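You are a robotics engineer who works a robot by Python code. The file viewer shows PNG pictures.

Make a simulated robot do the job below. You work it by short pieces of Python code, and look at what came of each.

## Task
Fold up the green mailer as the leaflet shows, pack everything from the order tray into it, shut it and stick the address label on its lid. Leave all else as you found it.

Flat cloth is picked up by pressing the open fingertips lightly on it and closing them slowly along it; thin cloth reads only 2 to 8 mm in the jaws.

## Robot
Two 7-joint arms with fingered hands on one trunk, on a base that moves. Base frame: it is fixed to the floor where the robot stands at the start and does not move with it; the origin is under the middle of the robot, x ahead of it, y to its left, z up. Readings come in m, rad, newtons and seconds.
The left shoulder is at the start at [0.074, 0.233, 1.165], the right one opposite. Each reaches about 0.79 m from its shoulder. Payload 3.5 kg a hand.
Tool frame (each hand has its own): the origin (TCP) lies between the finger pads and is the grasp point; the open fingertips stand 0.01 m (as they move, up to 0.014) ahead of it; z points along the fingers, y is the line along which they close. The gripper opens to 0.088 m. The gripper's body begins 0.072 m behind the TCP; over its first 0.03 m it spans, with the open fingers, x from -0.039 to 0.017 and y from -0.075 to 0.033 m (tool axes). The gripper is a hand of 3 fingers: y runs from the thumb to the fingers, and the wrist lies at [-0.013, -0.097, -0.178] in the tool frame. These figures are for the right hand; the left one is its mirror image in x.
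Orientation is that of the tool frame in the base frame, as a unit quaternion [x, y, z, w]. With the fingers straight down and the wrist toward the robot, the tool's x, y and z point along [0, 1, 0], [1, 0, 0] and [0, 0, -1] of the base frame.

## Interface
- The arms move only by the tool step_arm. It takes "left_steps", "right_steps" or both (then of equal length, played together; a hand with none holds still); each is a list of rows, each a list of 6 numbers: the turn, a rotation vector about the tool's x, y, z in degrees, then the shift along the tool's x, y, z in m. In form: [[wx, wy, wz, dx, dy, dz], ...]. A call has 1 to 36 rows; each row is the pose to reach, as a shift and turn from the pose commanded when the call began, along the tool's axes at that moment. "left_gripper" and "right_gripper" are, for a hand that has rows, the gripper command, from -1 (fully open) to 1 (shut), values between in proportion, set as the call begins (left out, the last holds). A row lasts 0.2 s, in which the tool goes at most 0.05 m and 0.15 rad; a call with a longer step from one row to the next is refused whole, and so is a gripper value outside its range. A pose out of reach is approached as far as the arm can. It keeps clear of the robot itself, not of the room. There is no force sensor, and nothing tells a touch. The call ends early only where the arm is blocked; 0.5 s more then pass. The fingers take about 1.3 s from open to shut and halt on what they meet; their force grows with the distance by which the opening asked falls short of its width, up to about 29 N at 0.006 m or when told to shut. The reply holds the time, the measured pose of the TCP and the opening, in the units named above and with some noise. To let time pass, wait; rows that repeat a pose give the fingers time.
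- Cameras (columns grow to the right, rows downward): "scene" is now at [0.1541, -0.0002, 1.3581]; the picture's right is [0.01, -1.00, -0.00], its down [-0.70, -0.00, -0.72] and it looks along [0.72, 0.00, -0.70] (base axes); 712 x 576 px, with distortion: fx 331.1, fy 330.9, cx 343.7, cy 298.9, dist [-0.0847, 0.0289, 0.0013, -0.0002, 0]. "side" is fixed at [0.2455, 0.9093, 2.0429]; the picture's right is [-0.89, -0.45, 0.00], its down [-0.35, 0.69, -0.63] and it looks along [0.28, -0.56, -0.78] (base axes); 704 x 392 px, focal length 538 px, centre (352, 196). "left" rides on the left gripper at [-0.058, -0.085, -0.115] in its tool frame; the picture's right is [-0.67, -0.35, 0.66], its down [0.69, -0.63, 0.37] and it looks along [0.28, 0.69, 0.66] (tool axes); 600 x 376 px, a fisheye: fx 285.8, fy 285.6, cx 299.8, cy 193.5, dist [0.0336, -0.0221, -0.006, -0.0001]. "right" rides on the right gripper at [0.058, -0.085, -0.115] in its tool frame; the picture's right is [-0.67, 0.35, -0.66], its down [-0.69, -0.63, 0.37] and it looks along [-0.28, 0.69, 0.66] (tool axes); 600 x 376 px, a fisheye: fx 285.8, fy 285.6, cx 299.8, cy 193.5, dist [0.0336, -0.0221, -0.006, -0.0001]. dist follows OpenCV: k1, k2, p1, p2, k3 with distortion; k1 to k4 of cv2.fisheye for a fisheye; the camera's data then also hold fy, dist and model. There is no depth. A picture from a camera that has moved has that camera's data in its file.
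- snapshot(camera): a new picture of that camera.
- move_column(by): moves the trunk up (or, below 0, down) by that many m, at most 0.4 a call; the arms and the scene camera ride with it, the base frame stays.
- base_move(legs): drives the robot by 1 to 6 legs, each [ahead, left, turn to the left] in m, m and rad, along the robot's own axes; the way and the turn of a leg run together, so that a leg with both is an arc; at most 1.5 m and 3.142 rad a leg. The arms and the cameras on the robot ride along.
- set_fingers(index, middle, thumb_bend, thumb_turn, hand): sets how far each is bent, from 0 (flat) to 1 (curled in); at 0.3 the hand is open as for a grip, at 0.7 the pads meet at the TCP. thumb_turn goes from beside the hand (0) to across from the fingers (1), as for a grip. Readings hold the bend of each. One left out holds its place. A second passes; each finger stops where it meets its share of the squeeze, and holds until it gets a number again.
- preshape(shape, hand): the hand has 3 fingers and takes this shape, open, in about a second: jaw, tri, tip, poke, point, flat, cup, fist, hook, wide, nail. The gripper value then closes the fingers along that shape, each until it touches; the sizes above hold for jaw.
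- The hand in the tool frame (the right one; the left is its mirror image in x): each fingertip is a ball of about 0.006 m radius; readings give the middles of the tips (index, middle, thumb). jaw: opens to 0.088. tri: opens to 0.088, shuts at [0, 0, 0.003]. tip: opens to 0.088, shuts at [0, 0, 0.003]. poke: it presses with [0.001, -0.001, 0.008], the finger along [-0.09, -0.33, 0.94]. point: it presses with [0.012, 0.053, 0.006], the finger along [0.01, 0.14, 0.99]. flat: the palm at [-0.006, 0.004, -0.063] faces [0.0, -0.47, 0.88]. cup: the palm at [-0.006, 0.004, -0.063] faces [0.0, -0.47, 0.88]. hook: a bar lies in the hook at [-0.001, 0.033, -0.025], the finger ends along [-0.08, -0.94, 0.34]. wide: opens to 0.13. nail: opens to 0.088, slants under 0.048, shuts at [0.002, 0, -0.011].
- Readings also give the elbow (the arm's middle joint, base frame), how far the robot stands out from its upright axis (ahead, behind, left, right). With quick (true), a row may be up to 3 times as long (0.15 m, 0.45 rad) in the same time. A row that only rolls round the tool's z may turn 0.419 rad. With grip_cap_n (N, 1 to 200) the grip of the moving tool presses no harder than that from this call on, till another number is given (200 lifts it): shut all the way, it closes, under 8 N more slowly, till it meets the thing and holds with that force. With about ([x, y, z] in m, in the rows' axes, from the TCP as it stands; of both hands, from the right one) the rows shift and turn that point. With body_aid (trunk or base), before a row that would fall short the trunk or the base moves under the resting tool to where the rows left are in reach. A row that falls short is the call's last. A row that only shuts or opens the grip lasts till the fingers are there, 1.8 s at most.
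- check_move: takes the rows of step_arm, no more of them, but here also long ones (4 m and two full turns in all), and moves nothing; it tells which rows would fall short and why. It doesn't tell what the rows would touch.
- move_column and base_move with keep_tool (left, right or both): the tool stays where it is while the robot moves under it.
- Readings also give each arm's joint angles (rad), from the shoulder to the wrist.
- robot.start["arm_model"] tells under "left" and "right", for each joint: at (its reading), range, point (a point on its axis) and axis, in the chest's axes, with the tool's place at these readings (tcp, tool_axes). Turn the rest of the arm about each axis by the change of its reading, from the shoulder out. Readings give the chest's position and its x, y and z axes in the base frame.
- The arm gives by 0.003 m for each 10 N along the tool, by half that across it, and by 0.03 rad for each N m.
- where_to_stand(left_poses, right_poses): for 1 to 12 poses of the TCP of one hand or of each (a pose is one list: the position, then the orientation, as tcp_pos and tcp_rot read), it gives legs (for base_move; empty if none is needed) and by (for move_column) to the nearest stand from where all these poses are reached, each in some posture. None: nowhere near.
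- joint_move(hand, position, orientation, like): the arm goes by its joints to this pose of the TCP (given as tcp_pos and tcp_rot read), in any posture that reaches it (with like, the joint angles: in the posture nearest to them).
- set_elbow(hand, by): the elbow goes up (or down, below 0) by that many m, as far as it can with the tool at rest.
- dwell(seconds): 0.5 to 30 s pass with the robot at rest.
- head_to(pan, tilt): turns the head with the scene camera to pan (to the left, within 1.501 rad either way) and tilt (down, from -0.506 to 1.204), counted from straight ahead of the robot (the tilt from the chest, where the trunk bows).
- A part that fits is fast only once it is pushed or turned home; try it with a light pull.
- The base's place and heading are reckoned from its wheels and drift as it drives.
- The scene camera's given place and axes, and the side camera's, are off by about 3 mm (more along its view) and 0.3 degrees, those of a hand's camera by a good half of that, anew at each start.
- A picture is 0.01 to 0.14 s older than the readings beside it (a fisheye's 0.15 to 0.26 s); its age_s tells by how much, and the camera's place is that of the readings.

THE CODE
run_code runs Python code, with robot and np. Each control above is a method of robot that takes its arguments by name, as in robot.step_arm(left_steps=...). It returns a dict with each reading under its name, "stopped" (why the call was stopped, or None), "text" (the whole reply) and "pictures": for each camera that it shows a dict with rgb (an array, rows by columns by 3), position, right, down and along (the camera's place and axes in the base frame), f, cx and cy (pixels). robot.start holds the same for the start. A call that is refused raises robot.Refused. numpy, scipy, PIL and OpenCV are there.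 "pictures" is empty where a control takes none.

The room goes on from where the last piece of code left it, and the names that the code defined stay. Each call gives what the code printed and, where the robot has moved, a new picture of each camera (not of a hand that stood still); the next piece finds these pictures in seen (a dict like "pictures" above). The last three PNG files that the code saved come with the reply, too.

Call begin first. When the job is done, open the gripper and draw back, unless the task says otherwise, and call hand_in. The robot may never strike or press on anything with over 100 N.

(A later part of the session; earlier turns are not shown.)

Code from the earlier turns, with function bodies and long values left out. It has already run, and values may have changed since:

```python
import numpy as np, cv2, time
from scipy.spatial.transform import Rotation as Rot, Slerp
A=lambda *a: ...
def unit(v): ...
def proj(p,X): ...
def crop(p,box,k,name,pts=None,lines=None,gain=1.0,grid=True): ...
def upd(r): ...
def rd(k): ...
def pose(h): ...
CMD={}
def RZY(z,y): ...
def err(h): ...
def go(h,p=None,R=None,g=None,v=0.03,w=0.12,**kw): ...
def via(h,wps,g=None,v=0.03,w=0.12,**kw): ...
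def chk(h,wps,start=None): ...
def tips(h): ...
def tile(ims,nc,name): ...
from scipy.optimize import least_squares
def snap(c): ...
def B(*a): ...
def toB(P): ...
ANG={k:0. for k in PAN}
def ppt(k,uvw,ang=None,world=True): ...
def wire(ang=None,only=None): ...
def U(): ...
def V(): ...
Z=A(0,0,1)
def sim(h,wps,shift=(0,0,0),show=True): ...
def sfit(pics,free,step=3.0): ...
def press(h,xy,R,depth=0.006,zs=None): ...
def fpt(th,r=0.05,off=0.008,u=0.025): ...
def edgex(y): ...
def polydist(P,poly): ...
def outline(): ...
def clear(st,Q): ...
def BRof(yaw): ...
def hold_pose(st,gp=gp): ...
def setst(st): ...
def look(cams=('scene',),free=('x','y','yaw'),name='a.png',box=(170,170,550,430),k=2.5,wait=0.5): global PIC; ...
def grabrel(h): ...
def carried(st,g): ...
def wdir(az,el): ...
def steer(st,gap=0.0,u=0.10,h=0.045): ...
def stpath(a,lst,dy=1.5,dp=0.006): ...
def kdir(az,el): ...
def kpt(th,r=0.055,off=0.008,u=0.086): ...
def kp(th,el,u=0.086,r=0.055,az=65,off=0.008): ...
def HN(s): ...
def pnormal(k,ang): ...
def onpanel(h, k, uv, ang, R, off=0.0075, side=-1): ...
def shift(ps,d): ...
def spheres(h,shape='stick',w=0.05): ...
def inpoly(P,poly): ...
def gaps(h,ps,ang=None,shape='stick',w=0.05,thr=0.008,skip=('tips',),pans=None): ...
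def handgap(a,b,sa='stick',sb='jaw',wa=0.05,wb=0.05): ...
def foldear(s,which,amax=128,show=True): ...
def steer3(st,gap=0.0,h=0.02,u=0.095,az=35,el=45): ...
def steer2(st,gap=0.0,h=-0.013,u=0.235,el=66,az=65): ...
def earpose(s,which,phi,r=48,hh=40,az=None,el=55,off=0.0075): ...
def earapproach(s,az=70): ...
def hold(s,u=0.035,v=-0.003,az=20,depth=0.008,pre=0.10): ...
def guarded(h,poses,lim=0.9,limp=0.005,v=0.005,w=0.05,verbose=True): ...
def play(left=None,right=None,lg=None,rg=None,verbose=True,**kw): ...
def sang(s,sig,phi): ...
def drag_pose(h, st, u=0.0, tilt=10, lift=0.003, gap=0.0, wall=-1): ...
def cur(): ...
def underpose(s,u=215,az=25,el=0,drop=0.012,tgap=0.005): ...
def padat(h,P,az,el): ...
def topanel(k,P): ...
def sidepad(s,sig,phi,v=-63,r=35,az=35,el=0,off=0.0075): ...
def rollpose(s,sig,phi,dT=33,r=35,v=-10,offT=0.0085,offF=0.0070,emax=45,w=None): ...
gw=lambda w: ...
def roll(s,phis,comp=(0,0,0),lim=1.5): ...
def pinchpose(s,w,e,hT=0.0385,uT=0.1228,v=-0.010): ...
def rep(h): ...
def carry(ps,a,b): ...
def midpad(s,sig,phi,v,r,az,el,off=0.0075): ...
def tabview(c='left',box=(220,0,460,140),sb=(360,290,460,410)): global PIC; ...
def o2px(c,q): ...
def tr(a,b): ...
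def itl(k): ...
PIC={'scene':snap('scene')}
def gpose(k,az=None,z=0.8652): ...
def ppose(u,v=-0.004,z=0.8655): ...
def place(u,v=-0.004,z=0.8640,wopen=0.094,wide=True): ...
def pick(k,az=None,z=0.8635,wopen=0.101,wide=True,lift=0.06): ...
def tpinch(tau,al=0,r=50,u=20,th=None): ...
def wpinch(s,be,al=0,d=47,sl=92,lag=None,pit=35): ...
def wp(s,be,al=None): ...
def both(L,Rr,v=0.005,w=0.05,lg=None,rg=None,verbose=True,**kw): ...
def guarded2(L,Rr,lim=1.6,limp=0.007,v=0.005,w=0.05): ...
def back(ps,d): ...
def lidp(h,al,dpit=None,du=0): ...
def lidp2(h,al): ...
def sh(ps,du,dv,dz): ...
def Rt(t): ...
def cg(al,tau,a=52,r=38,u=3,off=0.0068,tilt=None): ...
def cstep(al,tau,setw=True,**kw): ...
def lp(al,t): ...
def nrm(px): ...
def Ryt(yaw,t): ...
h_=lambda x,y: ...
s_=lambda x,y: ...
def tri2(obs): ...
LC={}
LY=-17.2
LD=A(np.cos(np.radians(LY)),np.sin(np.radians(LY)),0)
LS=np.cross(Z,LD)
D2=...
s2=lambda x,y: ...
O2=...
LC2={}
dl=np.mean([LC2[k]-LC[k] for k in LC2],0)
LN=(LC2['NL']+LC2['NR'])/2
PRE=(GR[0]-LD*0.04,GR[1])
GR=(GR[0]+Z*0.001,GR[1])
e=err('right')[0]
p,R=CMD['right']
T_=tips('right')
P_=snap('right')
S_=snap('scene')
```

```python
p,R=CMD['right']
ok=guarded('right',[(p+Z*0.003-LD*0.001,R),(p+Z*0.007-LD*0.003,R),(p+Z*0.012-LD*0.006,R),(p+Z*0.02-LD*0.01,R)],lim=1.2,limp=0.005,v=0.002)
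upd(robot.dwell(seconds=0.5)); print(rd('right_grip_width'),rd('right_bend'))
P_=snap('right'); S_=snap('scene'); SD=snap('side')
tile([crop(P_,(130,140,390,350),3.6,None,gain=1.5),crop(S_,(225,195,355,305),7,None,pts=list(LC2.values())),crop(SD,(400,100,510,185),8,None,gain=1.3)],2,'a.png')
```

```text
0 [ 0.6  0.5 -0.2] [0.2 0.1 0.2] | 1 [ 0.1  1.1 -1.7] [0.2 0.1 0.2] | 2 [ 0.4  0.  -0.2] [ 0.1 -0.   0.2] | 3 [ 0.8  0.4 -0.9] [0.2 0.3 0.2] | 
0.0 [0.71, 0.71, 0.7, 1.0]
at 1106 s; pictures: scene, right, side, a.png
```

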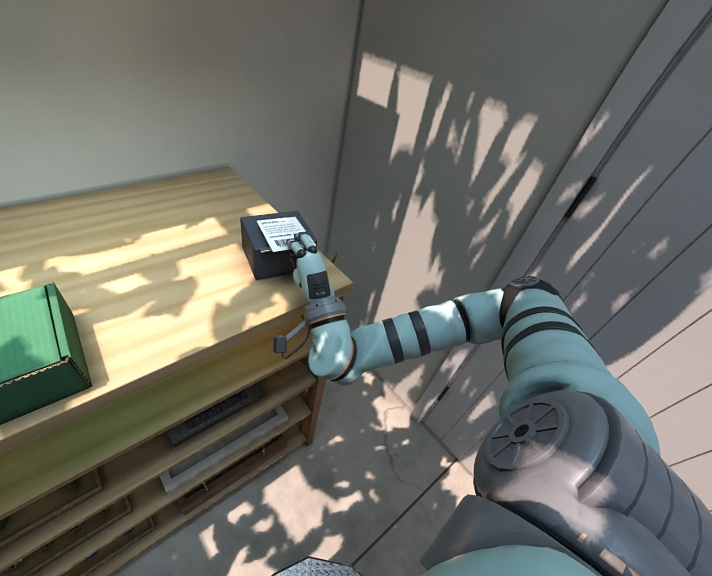

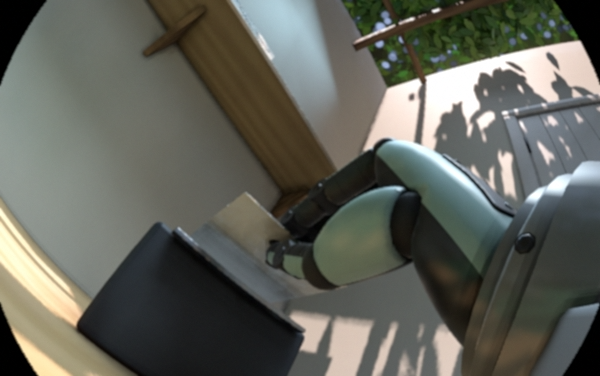

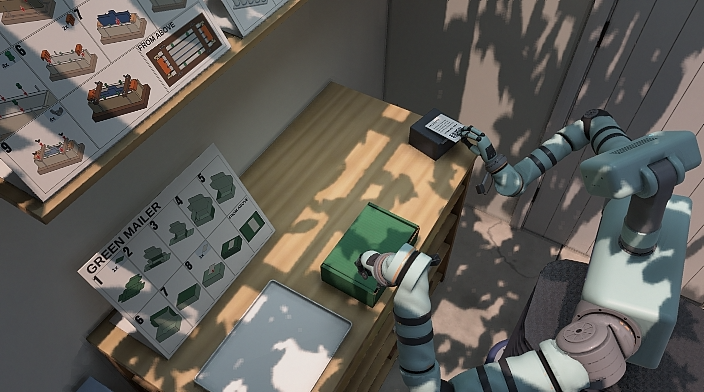

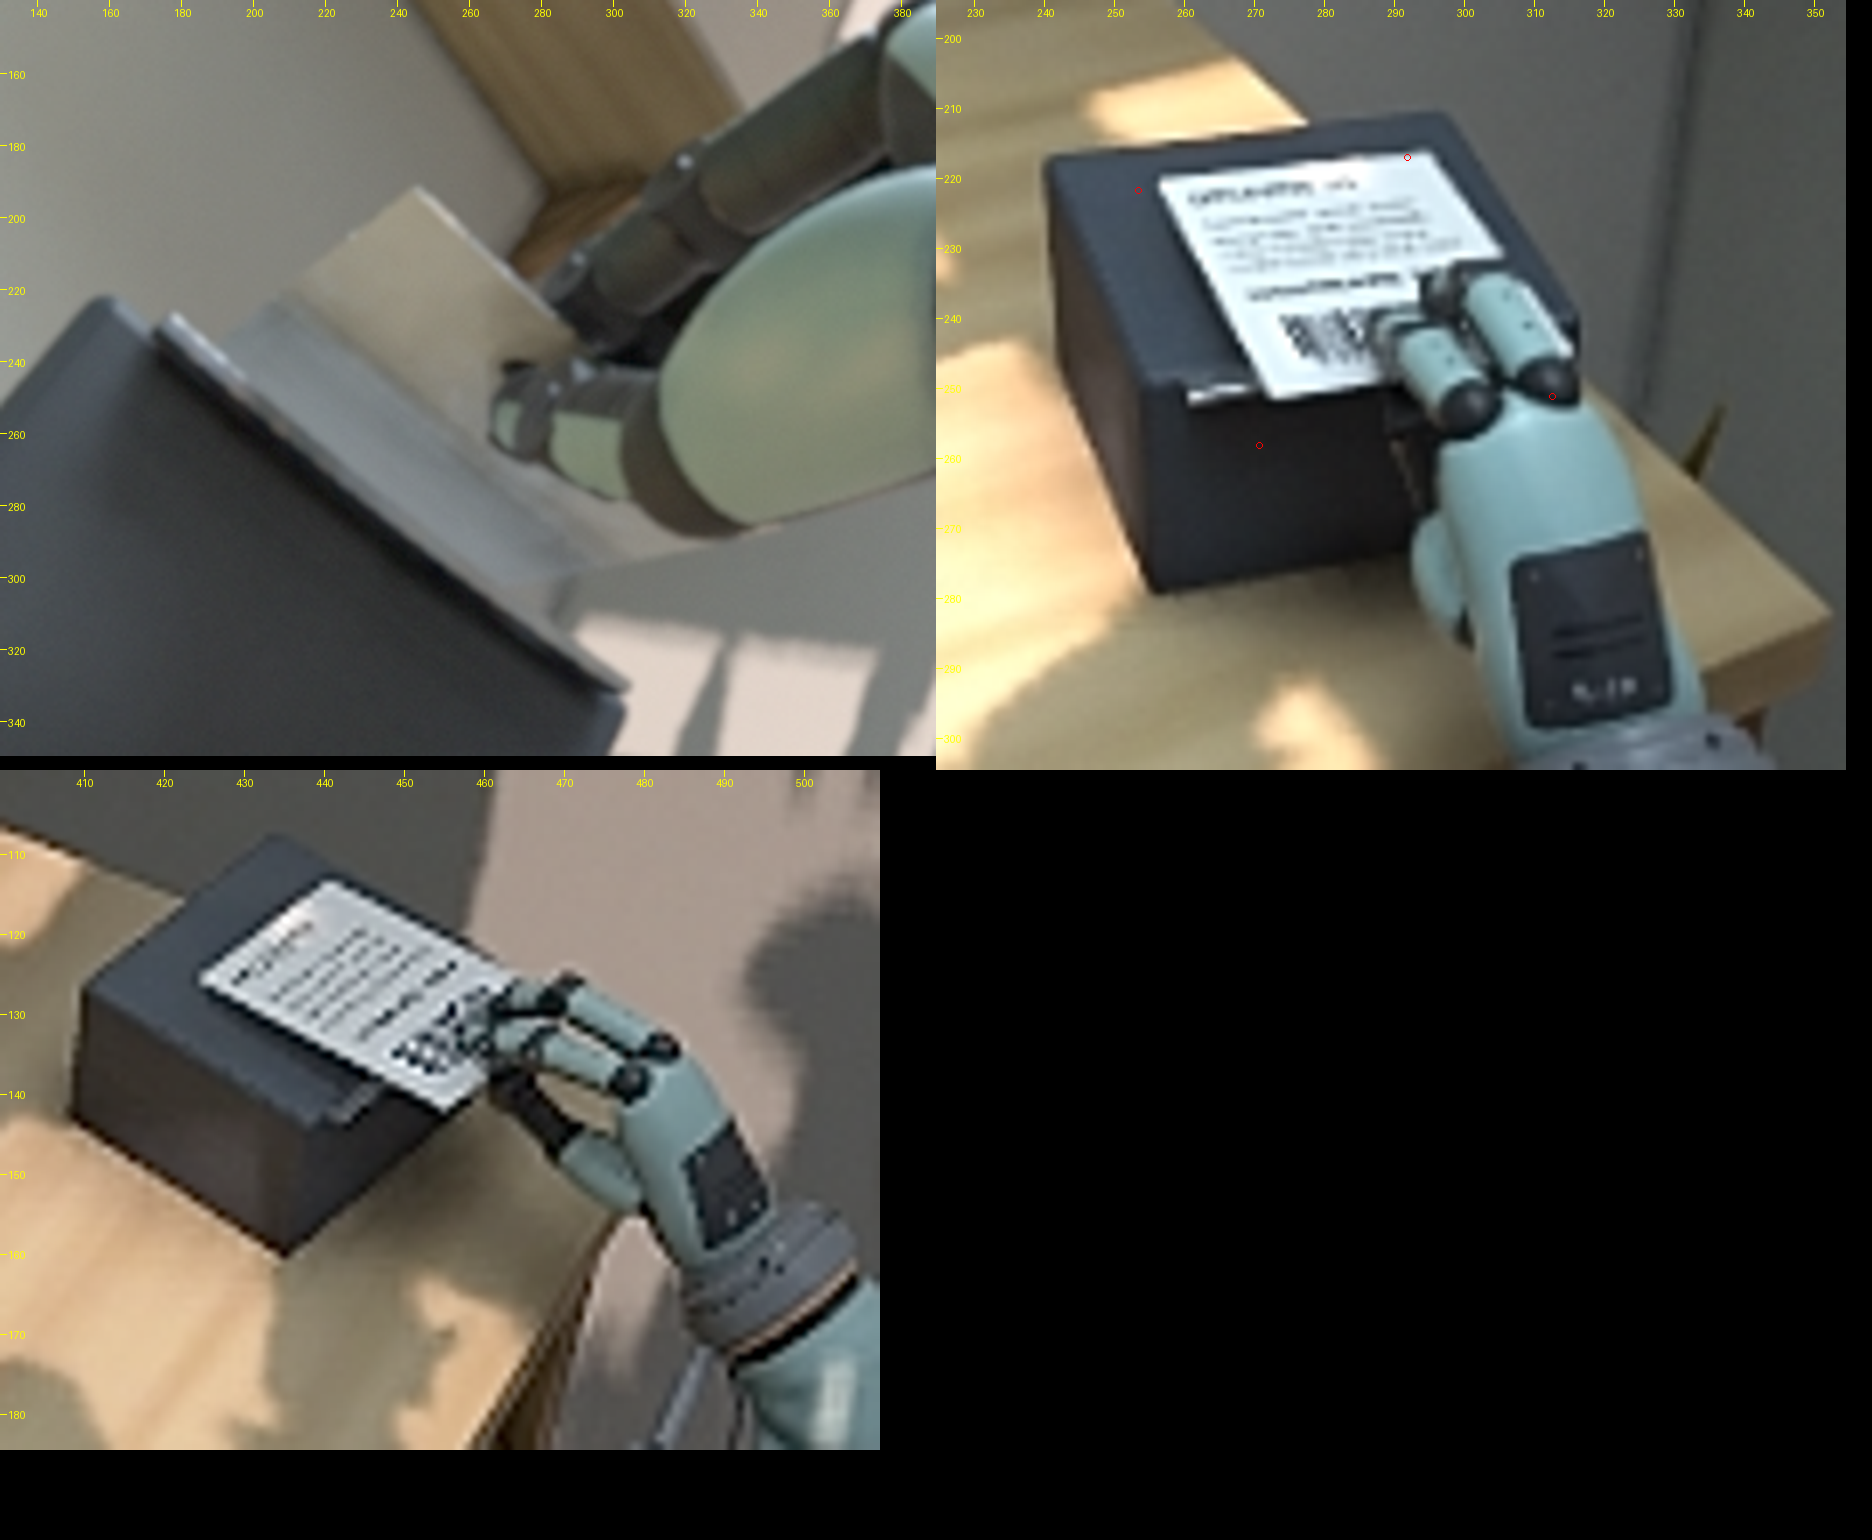

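```python
p,R=CMD['right']
go('right',p+Z*0.05,R,v=0.005)
upd(robot.dwell(seconds=0.6)); P1_=snap('right')
upd(robot.dwell(seconds=3)); P_=snap('right'); S_=snap('scene'); SD=snap('side')
tile([crop(P1_,(130,140,390,350),3.6,None,gain=1.5),crop(P_,(130,140,390,350),3.6,None,gain=1.5),crop(S_,(225,175,355,285),7,None),crop(SD,(400,90,510,175),8,None,gain=1.3)],2,'a.png')
HP=pose('right')
```

```text
right at [ 0.4736 -0.2356  0.9975] err mm [ 1.  -0.3 -0.6] deg [0.1 0.  0.1] w 0.0
at 1112 s; pictures: scene, right, side, a.png
```

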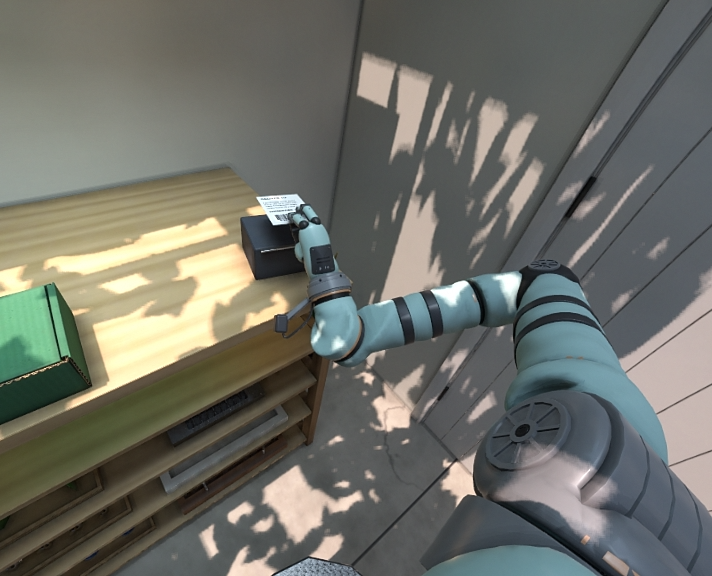

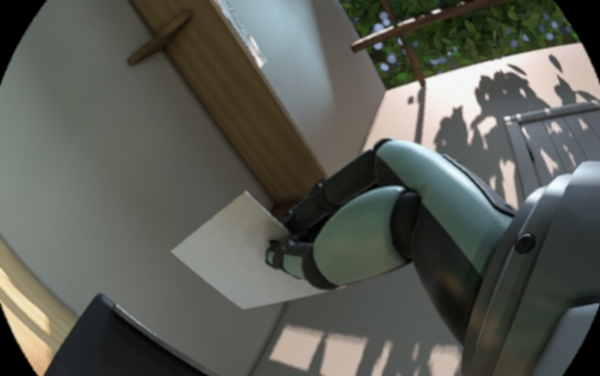

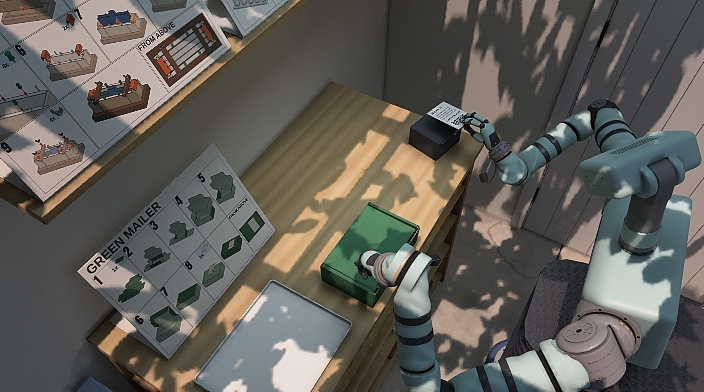

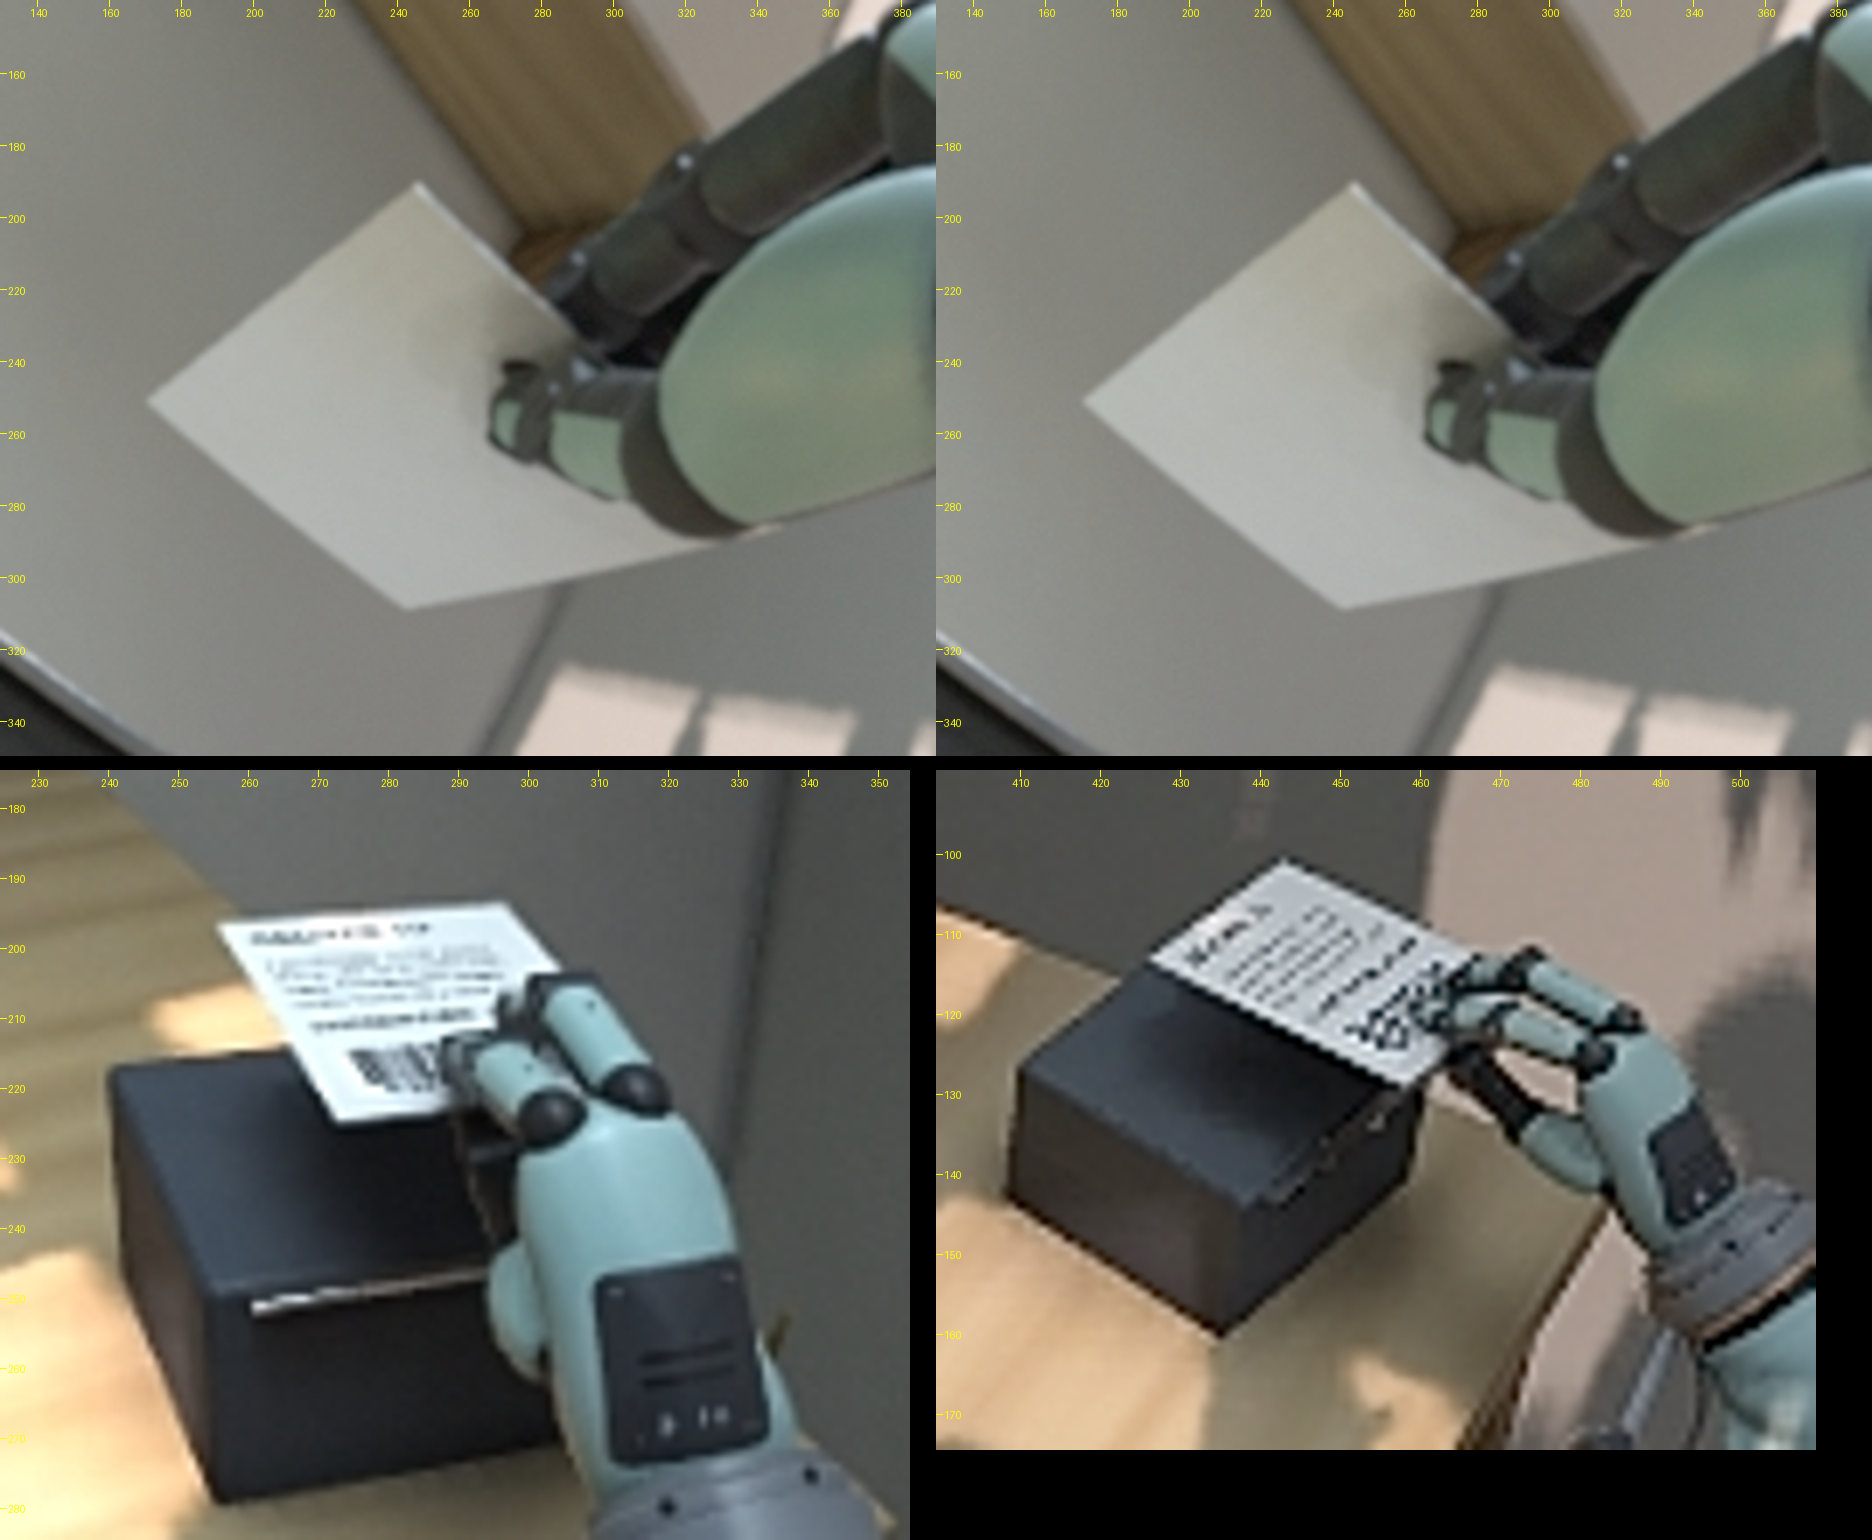

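```python
LP={'NL':A(-0.057,0.038,0),'FL':A(0.057,0.038,0),'FR':A(0.057,-0.038,0),'NR':A(-0.057,-0.038,0)}
hh=lambda x,y:(130+x/3.6-0.5,140+y/3.6-0.5); ss=lambda x,y:(225+x/7-0.5,175+y/7-0.5)
ob=[(P_,'NL',hh(418,181)),(P_,'FL',hh(146,401)),(P_,'FR',hh(406,610)),(P_,'NR',hh(782,527)),(S_,'FL',ss(216,153)),(S_,'FR',ss(504,132)),(S_,'NL',ss(338,353))]
def lfit(ob,c0,R0):
    def f(x):
        Rr=R0@Rot.from_rotvec(x[3:]).as_matrix()
        return np.concatenate([np.ravel(proj(p,c0+x[:3]+Rr@LP[k]))[:2]-A(uv) for p,k,uv in ob])
    s=least_squares(f,np.zeros(6)); print('res',s.fun.round(1))
    return c0+s.x[:3],R0@Rot.from_rotvec(s.x[3:]).as_matrix()
c,Rl_=lfit(ob,HP[0]+LD*0.047,np.c_[LD,LS,Z])
LT=(HP[1].T@(c-HP[0]),HP[1].T@Rl_)
print('label in tool',(LT[0]*1000).round(1),LT[1].round(3)); print('world long axis',Rl_[:,0].round(3),'side',Rl_[:,1].round(3))
upd(robot.head_to(pan=0.15,tilt=0.55))
setst((0.5432+0.0022,0.2137+0.0023,-4.9)); ANG.update(lid=93.5,T=85)
look(cams=('scene','side','left'),free=None,box=(200,200,500,430),k=3)
```

```text
res [-0.3  0.4  0.6 -0.3 -0.5 -0.2  0.3 -0.3  0.2  0.3 -0.2  0.8 -0.  -0.4]
label in tool [-2.6 -1.7 44.8] [[-0.023  1.    -0.021]
 [-0.035  0.02   0.999]
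 [ 0.999  0.023  0.034]]
world long axis [ 0.942 -0.313 -0.123] side [0.318 0.948 0.02 ]
at 1114 s; pictures: scene, side, a.png
```

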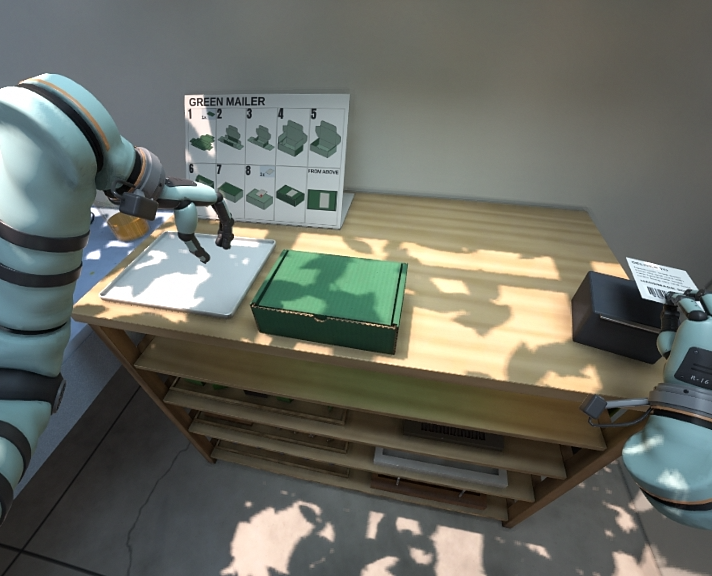

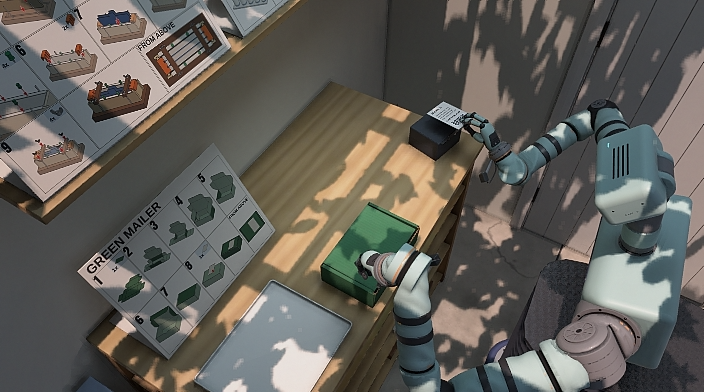

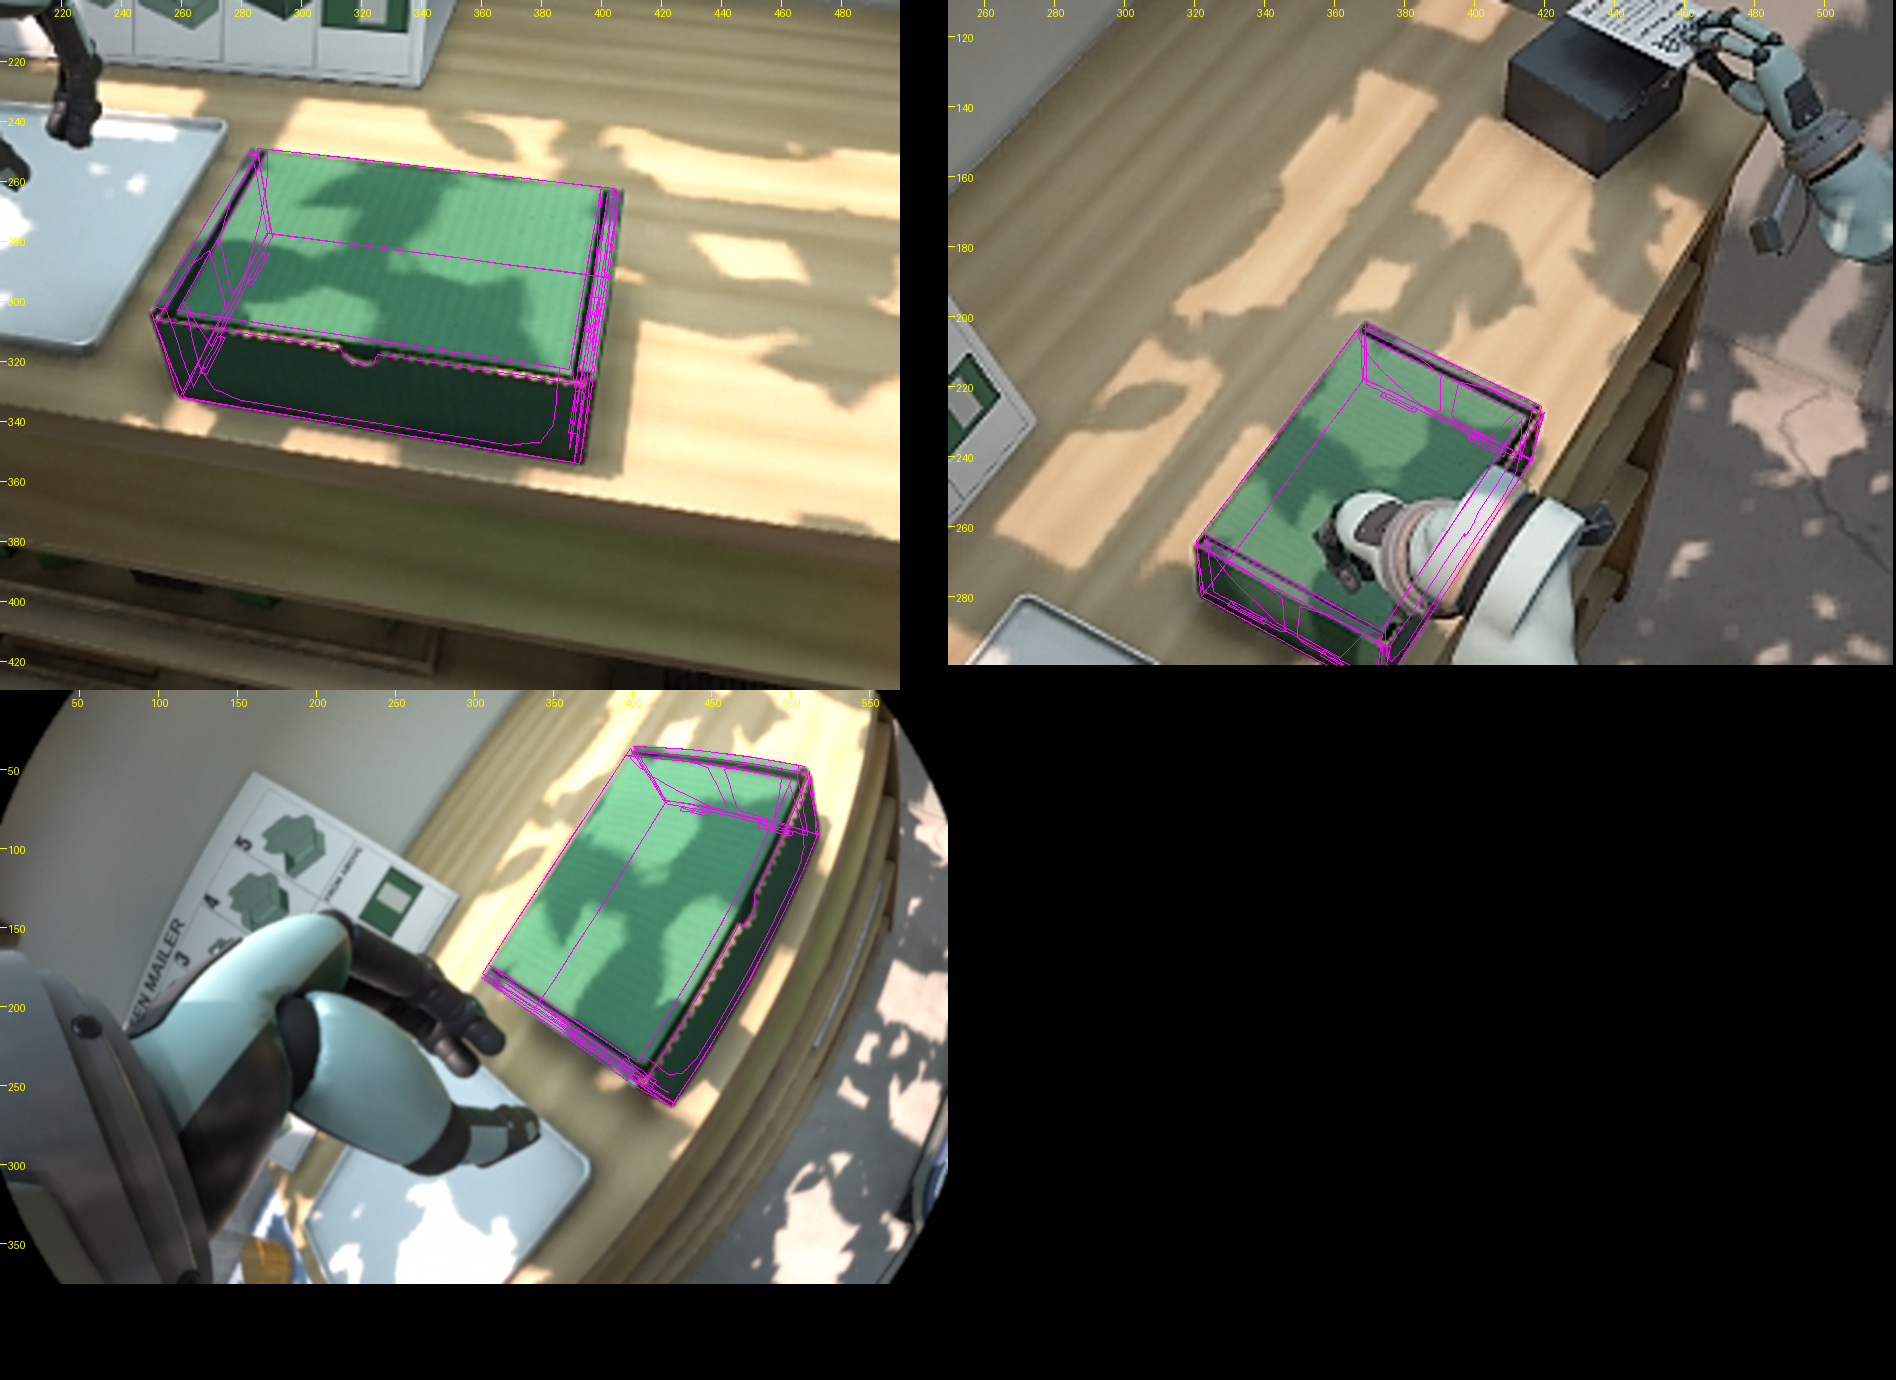

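```python
ANG.update(K=89.3,lid=92.5,T=85)
print(ppt('lid',[(0,144),(0,289)],world=False)*1000)
TU,TV=0.019,0.0
def lpose(sig,dz=0,dv=0,du=0,LT_=None):
    lt=LT_ or LT
    s=np.radians(sig); ex=V()*np.cos(s)-Z*np.sin(s); ey=-U(); ez=np.cross(ex,ey); Rl=np.c_[ex,ey,ez]
    c=B(A(TU+du,TV+0.057+dv,0.0703+dz))-ex*0.057
    R=Rl@lt[1].T; return (c-R@lt[0],R)
for sig in (12,15,18,21,24):
    ps=lpose(sig); print(sig,(toB(ps[0])*1000).round(1),gaps('right',ps,None,'jaw',0.0,0.03,skip=(),pans=['F','lid']))
Pq,rq,tq=spheres('right','jaw',0.0); print([(t_,(p_*1000).round(0).tolist(),round(r_*1000)) for p_,r_,t_ in zip(Pq,rq,tq) if t_ in('thumb','tips')])
p,R=CMD['right']
W=[(A(0.49,-0.12,1.01),Ryt(-10,82)),(A(0.50,0.05,1.005),Rt(78)),lpose(20,0.04),lpose(20,0.012)]
print(chk('right',W+[lpose(20)])); sim('right',W)
for ps in W: print(gaps('right',ps,None,'jaw',0.0,0.03,skip=()),handgap(ps,CMD['left'],'jaw','jaw',0,0.02))
```

```text
[[  0.      75.3491  69.4948]
 [  0.     -69.5794  64.9403]]
12 [ 17.4 -42.7  91.6] ['thumb/F 2', 'thumb/lid 7']
15 [ 17.4 -41.4  96.7] ['thumb/F 8', 'thumb/lid 13']
18 [ 17.4 -39.9 101.9] ['thumb/F 15', 'thumb/lid 20']
21 [ 17.4 -38.1 106.9] ['thumb/F 22', 'thumb/lid 26']
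24 [ 17.4 -36.1 111.8] ['thumb/F 29']
[('thumb', [5.0, -20.0, -78.0], 13), ('thumb', [4.0, -20.0, -67.0], 12), ('thumb', [3.0, -21.0, -57.0], 12), ('thumb', [2.0, -21.0, -46.0], 11), ('thumb', [2.0, -21.0, -40.0], 8), ('thumb', [1.0, -18.0, -31.0], 8), ('thumb', [1.0, -15.0, -21.0], 7), ('thumb', [0.0, -12.0, -12.0], 7), ('tips', [0.0, -6.0, 2.0], 6), ('tips', [5.0, 6.0, 3.0], 6), ('tips', [-9.0, 6.0, 3.0], 6)]
every row is in reach
right fingertips at the last pose, as now bent (base frame): [[0.509, 0.206, 0.957], [0.508, 0.193, 0.957], [0.505, 0.202, 0.949]]
 q [ 0.88  1.13 -1.04  2.24 -0.43 -1.81  2.29] miss 0.000 margin 0.28 elbow [ 0.19 -0.36  0.98]
 q [ 1.08  0.63 -1.14  2.05 -0.37 -1.89  2.06] miss 0.000 margin 0.46 elbow [ 0.27 -0.23  0.93]
 q [ 1.24  0.16 -1.15  1.64 -0.29 -1.92  1.99] miss 0.000 margin 0.56 elbow [ 0.29 -0.08  0.93]
 q [ 1.2   0.15 -1.19  1.6  -0.33 -1.91  2.05] miss 0.000 margin 0.56 elbow [ 0.28 -0.09  0.92]
[] cam/cam 381
[] cam/tips 239
[] fing/fing 122
[] palm/fing 126
at 1114 s; pictures: scene, side
```

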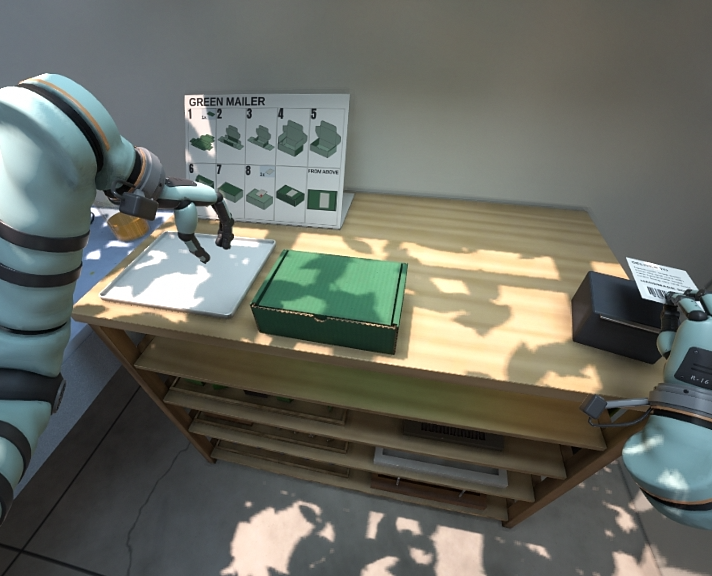

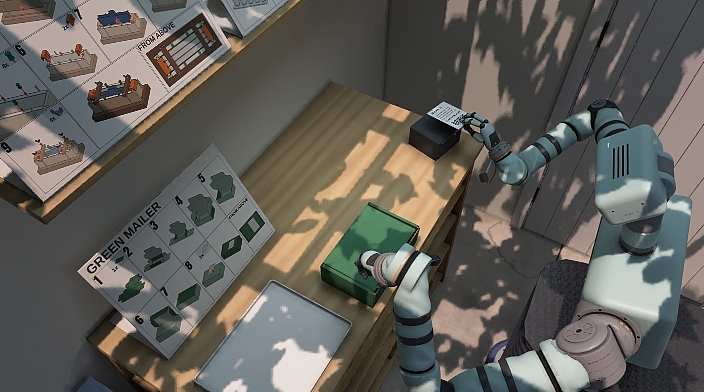

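```python
W=[(A(0.49,-0.12,1.01),Ryt(-10,82)),(A(0.50,0.05,1.005),Rt(78)),lpose(17,0.04)]
via('right',W,v=0.015,w=0.06)
yy=unit(U()+0.35*V()); t=np.radians(18)
Rc3=RZY(-Z*np.cos(t)+yy*np.sin(t),yy*np.cos(t)+Z*np.sin(t))
LWp=[(B(A(-0.12,0.04,0.17)),RZY(-Z,unit(U()+V()))),(B(A(-0.075,0.075,0.11)),Rc3)]
c=chk('left',LWp); print(c)
for ps in LWp: print(gaps('left',ps,None,'jaw',0.022,0.04,skip=(),pans=['lid','Rl','K']),handgap(lpose(17),ps,'jaw','jaw',0,0.02))
if 'every row' in c: via('left',LWp,v=0.02,w=0.1)
go('right',*lpose(17,0.012),v=0.005)
def lcorn(ps=None):
    p,R=ps or pose('right'); return {k:p+R@(LT[0]+LT[1]@v) for k,v in LP.items()}
TGT=[B(A(TU+a*0.038,TV+b*0.057,0.0685+b*0.0018)) for a,b in ((-1,-1),(-1,1),(1,1),(1,-1))]
def llook(pts=None):
    global PIC
    upd(robot.dwell(seconds=0.6)); PIC={c:snap(c) for c in ('scene','left','right','side')}
    pts=list(lcorn().values()) if pts is None else pts
    ln=[(TGT[i],TGT[(i+1)%4]) for i in range(4)]
    ww=wire(None,['F','lid']); 
    tile([crop(PIC['scene'],(245,225,415,365),5.4,None,pts=pts+TGT),crop(PIC['left'],(220,20,520,270),3.1,None,pts=pts+TGT),crop(PIC['right'],(100,140,400,376),3.1,None,pts=pts,gain=1.3),crop(PIC['side'],(310,190,450,300),6.6,None,pts=pts+TGT,gain=1.3)],2,'a.png')
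llook(); print({k:(toB(v)*1000).round(1).tolist() for k,v in lcorn().items()})
```

```text
right at [0.5039 0.2029 0.9909] err mm [ 0.3  0.8 -0.3] deg [-0.3 -0.1  0.3] w 0.0
every row is in reach
left fingertips at the last pose, as now bent (base frame): [[0.625, 0.267, 0.962], [0.639, 0.271, 0.963], [0.622, 0.301, 0.952]]
[] fing/tips 144
['tips/lid 27', 'tips/Rl 32', 'tips/K 27'] tips/fing 119
left at [0.6257 0.2851 0.9595] err mm [-0.8  0.8 -1.5] deg [-0.2 -0.1  0.2] w 0.0209
right at [0.5027 0.203  0.964 ] err mm [-0.9  0.9  0.8] deg [-0.3 -0.1  0.3] w 0.0
{'NL': [-18.7, -53.5, 114.4], 'FL': [-19.3, 55.6, 81.2], 'FR': [56.7, 56.1, 81.5], 'NR': [57.3, -53.0, 114.7]}
at 1127 s; pictures: scene, right, left, side, a.png
```

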